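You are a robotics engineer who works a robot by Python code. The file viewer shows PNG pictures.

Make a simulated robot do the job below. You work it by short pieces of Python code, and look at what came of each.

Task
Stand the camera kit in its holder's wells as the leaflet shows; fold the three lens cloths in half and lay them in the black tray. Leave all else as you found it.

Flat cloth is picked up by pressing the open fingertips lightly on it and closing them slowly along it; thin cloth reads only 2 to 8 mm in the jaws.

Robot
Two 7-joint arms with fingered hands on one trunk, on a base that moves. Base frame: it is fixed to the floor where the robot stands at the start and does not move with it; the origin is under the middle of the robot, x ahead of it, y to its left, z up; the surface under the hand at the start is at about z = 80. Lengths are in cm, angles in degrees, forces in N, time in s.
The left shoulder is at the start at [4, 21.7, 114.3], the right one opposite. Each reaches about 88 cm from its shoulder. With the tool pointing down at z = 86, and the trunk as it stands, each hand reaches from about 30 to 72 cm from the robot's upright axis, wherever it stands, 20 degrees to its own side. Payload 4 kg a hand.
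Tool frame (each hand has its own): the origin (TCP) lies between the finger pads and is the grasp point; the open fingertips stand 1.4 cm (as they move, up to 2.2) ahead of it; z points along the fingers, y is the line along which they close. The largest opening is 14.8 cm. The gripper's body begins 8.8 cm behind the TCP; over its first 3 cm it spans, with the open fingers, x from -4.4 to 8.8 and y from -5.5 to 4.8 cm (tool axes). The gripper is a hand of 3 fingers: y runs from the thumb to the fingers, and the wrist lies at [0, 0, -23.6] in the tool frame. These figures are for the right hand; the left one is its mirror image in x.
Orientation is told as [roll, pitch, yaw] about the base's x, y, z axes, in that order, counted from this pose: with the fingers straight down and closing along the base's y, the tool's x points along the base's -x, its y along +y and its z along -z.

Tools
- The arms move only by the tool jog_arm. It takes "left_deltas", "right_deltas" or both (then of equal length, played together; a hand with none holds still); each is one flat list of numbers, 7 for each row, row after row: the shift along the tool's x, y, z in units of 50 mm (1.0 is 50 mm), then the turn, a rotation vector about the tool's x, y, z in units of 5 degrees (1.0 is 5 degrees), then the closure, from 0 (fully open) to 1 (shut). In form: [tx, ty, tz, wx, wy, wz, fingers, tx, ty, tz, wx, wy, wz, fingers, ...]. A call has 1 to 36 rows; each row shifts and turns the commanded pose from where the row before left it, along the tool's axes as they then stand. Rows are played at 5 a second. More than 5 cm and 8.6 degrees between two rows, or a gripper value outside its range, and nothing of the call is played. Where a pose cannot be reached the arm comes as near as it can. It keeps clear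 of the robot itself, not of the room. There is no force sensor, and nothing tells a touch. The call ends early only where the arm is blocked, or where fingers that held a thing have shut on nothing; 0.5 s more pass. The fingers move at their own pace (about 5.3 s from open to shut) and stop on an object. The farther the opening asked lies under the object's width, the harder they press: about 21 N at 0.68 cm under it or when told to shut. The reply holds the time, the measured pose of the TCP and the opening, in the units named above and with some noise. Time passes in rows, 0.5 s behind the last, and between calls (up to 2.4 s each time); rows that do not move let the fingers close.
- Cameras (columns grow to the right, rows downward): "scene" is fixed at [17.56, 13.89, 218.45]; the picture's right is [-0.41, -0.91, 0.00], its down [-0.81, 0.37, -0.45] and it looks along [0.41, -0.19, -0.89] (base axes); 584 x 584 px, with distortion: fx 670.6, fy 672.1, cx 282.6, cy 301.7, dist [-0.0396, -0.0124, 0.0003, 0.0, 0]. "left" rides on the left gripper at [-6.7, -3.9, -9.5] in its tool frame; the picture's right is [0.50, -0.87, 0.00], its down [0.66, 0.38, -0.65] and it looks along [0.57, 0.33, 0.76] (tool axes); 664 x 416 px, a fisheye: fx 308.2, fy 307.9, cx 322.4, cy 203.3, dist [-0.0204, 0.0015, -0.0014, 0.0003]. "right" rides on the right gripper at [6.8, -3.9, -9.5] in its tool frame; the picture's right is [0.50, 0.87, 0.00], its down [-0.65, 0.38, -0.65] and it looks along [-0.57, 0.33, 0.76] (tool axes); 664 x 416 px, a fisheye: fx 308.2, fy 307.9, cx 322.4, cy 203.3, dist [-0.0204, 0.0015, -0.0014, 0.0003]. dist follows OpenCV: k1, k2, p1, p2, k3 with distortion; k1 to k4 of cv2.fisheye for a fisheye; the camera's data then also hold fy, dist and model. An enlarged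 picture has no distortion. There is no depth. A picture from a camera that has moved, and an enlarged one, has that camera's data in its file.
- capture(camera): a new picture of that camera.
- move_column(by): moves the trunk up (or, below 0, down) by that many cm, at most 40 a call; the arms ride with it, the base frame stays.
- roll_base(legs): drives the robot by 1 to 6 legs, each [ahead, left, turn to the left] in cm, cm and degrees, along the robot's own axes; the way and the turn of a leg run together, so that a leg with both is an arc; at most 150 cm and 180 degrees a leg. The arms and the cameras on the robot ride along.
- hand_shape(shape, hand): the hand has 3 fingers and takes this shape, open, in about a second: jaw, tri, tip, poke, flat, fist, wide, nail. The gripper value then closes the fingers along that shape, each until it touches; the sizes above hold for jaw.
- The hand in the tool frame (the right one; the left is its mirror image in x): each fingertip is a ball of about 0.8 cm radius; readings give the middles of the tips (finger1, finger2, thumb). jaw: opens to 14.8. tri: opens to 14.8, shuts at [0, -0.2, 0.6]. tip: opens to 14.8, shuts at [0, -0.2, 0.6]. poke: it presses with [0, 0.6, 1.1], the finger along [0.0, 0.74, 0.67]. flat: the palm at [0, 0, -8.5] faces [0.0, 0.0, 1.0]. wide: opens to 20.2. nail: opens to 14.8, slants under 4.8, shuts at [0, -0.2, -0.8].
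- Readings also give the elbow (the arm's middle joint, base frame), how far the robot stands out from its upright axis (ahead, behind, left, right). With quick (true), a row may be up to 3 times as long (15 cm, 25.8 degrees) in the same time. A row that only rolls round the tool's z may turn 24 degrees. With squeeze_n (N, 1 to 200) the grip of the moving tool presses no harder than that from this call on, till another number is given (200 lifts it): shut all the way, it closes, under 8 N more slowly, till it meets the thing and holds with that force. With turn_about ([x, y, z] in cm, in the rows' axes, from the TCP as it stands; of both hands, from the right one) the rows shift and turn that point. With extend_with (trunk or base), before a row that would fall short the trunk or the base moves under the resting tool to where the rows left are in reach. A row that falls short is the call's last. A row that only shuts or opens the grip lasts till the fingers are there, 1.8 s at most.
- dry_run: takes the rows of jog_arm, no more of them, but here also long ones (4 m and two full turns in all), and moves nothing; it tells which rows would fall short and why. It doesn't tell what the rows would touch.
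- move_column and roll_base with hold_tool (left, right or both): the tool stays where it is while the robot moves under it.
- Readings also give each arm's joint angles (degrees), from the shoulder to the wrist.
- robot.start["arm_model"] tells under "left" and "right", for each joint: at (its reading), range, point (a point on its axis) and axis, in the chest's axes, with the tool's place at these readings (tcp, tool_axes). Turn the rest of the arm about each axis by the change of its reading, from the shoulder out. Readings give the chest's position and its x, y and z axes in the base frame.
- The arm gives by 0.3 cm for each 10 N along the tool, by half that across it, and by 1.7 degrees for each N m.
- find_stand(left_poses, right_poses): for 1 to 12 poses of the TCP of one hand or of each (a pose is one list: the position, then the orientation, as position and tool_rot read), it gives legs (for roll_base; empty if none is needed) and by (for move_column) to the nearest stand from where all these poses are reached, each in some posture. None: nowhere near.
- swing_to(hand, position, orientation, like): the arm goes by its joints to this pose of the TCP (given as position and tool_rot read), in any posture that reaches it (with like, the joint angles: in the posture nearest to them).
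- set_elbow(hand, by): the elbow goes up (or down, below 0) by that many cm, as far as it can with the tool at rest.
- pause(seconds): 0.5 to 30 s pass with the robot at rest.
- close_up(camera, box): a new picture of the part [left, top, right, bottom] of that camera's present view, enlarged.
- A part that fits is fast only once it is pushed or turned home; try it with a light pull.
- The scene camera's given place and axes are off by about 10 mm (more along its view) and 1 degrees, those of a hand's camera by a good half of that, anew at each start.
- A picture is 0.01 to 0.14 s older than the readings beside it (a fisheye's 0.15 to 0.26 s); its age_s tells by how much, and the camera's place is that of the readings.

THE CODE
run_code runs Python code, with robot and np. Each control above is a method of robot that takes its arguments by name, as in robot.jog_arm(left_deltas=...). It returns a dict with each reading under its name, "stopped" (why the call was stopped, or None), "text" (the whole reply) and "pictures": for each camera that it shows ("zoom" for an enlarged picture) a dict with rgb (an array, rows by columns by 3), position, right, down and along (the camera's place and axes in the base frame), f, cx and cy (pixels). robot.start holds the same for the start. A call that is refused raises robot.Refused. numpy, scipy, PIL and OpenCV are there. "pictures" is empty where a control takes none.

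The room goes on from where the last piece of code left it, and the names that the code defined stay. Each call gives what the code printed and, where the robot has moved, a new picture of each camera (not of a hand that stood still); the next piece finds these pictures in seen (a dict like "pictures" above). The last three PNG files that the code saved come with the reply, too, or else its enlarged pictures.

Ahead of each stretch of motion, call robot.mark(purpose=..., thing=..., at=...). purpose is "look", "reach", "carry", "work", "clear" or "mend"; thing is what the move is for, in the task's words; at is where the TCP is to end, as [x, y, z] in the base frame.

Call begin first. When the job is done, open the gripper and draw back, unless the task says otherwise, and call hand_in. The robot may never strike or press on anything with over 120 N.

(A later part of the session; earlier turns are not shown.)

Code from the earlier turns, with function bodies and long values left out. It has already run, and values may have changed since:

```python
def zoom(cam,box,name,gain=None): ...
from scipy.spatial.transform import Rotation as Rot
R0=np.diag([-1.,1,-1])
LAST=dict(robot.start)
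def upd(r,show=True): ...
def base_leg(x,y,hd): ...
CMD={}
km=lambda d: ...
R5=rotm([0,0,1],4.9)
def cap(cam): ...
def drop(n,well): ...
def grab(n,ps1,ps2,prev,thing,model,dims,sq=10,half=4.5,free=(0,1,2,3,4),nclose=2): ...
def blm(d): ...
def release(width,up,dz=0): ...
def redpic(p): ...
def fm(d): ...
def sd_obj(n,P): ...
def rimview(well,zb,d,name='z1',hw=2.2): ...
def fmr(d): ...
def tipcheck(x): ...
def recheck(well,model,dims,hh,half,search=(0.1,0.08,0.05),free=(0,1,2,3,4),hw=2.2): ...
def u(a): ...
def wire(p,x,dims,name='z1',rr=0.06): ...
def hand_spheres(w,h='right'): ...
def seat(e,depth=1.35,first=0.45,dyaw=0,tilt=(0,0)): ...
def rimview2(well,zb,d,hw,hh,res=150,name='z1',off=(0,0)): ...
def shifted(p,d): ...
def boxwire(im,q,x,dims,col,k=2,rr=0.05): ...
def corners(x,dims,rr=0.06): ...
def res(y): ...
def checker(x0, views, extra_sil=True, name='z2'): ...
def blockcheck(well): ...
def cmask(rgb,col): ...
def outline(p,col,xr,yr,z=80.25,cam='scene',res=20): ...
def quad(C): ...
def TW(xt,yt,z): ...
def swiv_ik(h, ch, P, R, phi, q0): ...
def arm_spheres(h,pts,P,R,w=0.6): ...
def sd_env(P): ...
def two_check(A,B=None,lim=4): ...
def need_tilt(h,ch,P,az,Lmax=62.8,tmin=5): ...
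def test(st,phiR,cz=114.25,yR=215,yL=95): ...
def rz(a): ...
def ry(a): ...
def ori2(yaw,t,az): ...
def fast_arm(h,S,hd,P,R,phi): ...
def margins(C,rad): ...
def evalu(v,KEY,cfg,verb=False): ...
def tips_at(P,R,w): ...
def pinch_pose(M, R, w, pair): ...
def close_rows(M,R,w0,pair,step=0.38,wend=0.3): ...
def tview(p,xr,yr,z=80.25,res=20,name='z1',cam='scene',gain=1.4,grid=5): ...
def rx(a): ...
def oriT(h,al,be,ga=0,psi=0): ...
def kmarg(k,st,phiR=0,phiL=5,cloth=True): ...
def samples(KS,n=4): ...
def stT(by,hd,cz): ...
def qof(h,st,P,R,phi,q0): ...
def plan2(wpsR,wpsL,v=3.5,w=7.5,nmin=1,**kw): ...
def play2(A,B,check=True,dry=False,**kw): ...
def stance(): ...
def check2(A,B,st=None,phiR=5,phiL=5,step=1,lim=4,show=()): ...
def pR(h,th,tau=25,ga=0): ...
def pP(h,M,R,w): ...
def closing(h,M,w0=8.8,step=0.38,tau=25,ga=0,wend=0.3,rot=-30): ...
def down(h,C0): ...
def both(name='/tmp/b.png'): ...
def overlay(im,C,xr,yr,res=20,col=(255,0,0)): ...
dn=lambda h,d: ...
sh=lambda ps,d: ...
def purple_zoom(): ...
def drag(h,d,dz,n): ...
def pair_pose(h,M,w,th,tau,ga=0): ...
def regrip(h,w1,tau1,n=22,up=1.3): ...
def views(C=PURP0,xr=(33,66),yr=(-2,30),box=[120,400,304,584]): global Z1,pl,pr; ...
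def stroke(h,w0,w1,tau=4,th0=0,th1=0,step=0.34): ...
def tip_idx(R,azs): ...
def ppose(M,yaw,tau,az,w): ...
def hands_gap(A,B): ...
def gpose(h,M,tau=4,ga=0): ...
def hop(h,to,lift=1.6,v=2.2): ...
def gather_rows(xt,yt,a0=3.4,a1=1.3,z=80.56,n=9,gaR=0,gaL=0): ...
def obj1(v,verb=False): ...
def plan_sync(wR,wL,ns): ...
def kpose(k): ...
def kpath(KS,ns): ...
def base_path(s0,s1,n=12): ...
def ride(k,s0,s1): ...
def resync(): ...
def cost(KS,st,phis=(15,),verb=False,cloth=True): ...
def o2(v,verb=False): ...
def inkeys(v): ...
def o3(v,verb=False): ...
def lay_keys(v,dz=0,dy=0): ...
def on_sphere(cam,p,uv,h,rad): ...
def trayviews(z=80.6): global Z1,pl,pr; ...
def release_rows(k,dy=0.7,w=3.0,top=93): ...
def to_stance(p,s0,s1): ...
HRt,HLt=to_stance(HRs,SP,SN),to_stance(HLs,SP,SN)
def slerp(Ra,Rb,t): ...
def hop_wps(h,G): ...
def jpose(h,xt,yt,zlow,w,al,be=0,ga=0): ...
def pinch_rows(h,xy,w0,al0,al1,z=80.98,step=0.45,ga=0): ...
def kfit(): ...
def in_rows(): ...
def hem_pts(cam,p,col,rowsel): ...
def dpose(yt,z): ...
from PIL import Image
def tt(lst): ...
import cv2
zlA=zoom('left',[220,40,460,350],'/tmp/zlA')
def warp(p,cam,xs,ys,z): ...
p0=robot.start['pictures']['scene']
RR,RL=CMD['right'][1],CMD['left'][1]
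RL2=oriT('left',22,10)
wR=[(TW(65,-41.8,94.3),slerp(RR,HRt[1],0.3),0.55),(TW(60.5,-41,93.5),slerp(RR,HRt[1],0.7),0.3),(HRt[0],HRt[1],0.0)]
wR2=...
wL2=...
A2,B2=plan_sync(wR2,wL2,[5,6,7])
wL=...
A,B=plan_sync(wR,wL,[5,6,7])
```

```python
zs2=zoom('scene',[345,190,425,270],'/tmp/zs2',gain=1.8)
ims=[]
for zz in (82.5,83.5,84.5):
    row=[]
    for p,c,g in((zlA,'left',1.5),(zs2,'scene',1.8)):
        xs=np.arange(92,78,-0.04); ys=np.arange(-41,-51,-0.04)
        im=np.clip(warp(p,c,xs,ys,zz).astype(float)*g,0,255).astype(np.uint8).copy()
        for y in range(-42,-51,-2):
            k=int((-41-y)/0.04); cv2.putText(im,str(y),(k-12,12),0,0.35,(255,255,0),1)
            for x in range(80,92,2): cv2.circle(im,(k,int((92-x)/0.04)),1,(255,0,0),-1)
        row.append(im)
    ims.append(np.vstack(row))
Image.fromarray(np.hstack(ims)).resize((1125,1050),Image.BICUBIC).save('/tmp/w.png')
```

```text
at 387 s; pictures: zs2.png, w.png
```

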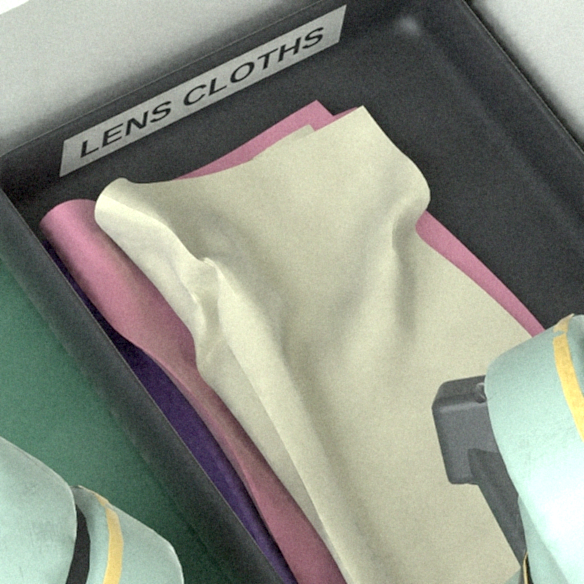

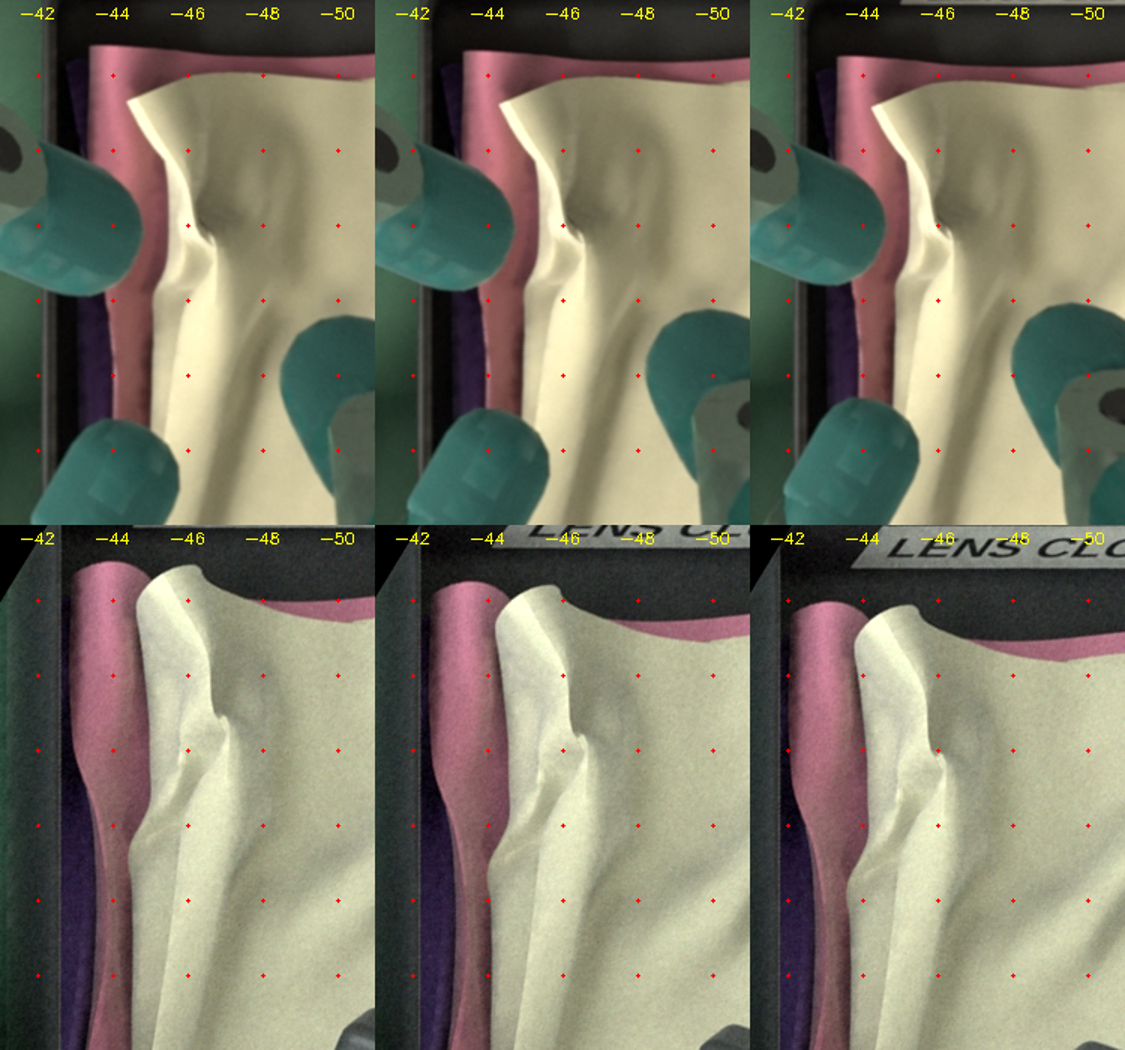

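```python
leg=base_leg(-1.5,-15,-12); print(leg)
s0=stance()
Pr=np.r_[-1.5,-15,0]+rz(-12-s0[2])@(CMD['right'][0]-np.r_[s0[:2],0])
robot.mark(purpose='clear',thing='lens cloths and camera kit',at=[float(v) for v in Pr])
r=upd(robot.roll_base(legs=[leg]),False); print(r['stopped']); print(r['text'])
zk_=zoom('scene',[222,240,402,400],'/tmp/zk',gain=1.7)
zt_=zoom('scene',[335,175,485,325],'/tmp/zt',gain=2.0)
zL_=zoom('scene',[190,95,390,215],'/tmp/zL',gain=1.3)
```

```text
[-11.548811165780675, -3.006803181105843, 19.7]
None
time: 389.6
left_position: [49.42, 5.14, 93.97]
left_tool_rot: [4.1, 0.0, 19.6]
left_width: 14.67
left_shape: jaw
left_fingertips: [[-7.03, 4.06, 0.56], [7.16, 4.11, 0.65], [0.01, -8.17, 0.58]]
left_joint angles: [116.0, 51.9, -99.6, 103.8, -117.1, 125.9, -50.9]
left_elbow: [34.8, 26.9, 113.6]
right_position: [54.1, -15.34, 91.55]
right_tool_rot: [3.8, 0.1, 164.6]
right_width: 14.8
right_shape: jaw
right_fingertips: [[7.03, 4.16, 0.6], [-7.06, 4.1, 0.61], [0.05, -8.14, 0.6]]
right_joint angles: [114.0, -17.0, -116.6, 44.3, -86.4, 107.0, -66.8]
right_elbow: [31.5, -30.7, 115.8]
trunk travel left (down, up): [-20.1, 30.5]
robot x, y, heading: [-1.33, -14.88, -12.2]
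stands out: [64.0, 28.0, 56.0, 28.0]
chest position: [-1.02, -14.8, 103.05]
chest axes: [[0.9769, -0.2138, -0.0051], [0.2138, 0.9769, -0.0022], [0.0054, 0.001, 1.0]]
at 390 s; pictures: scene, right, left, zk.png, zt.png, zL.png
```

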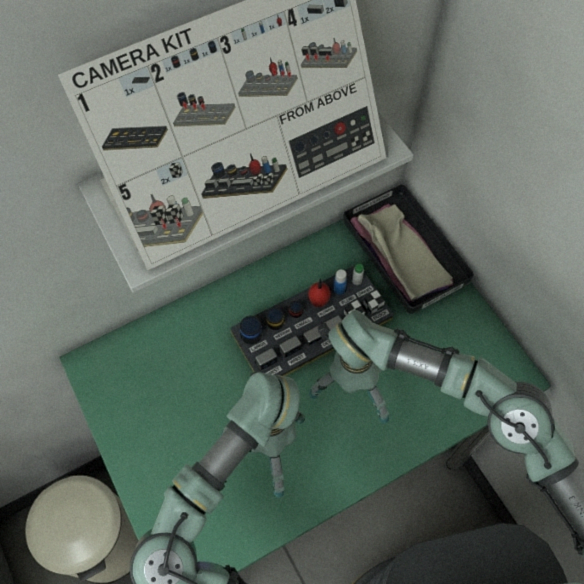

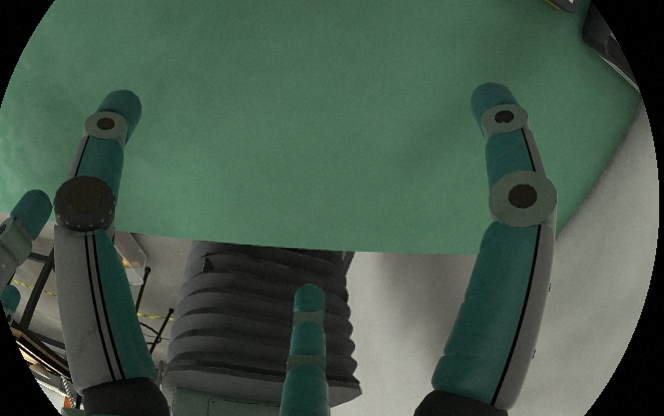

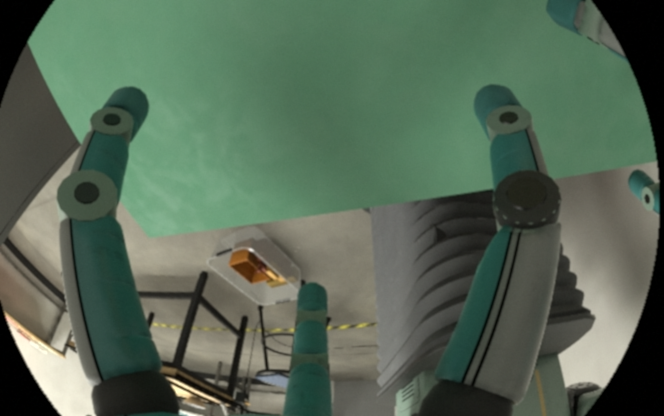

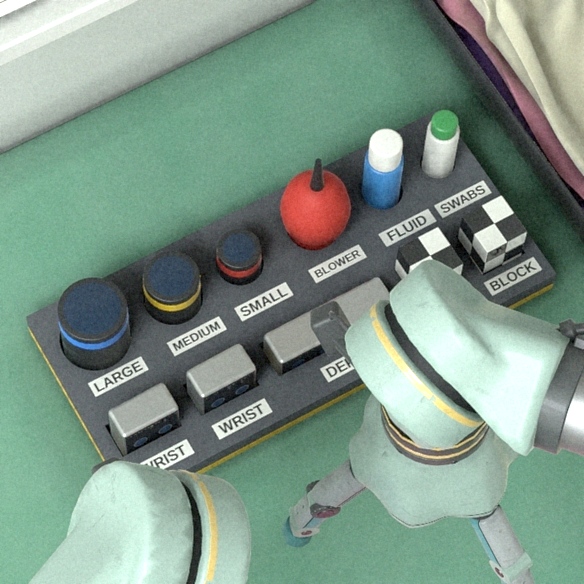

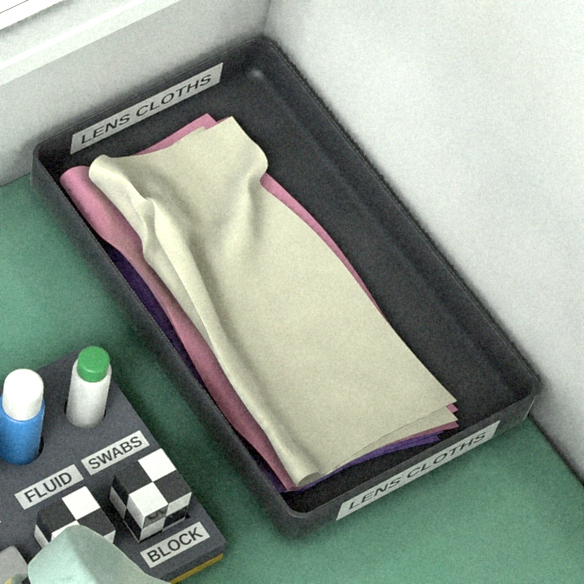

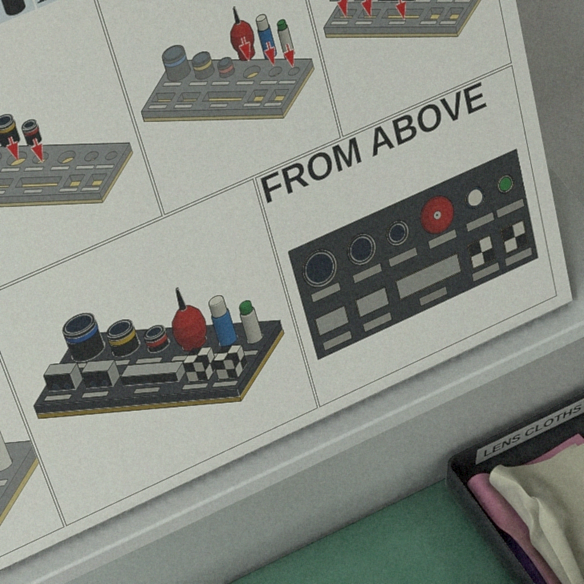

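```python
zL2=zoom('scene',[195,135,295,210],'/tmp/zL2',gain=1.4)
pn=cap('scene')
a=p0['rgb'].astype(float); b=pn['rgb'].astype(float)
Image.fromarray(np.clip((a+b)/2*1.3,0,255).astype(np.uint8)).resize((1168,1168),Image.BICUBIC).save('/tmp/blend.png')
```

```text
at 390 s; pictures: zL2.png, blend.png
```

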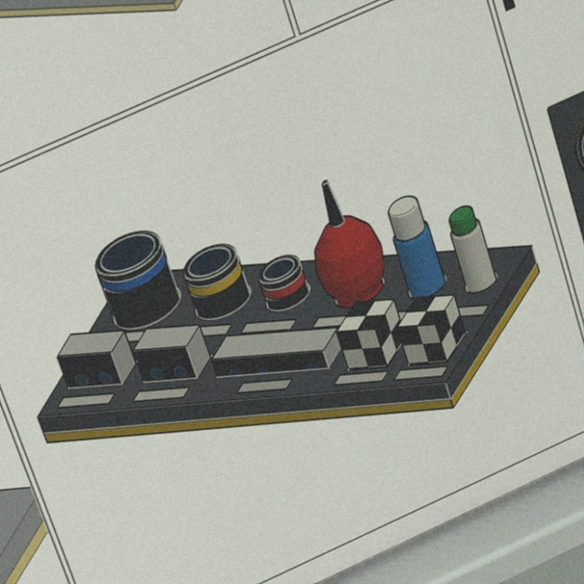

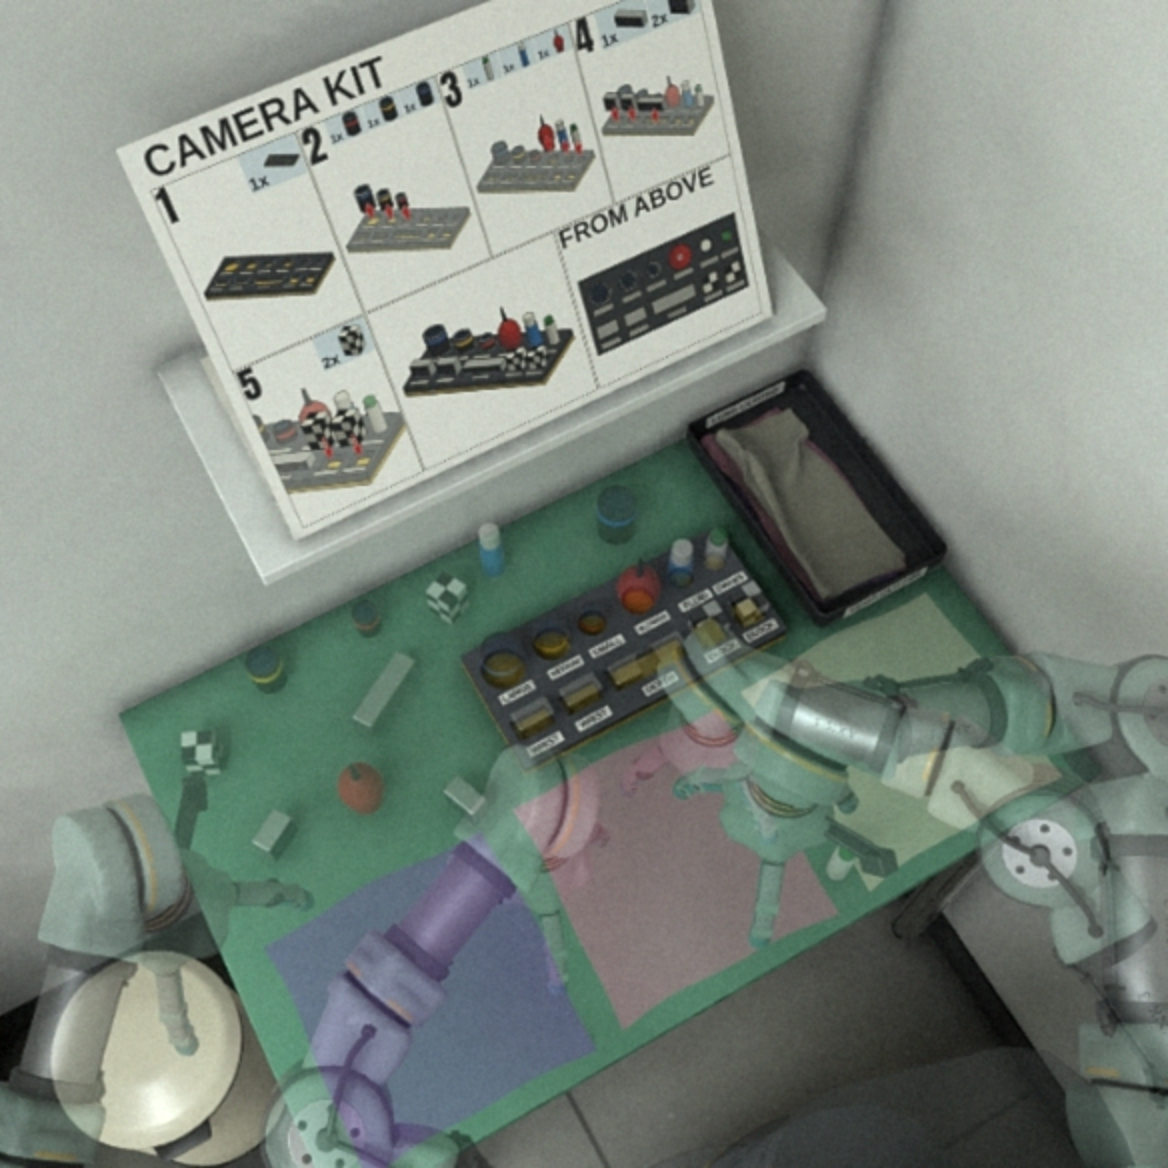

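Request:
hand_in()

```text
Handed in.
```

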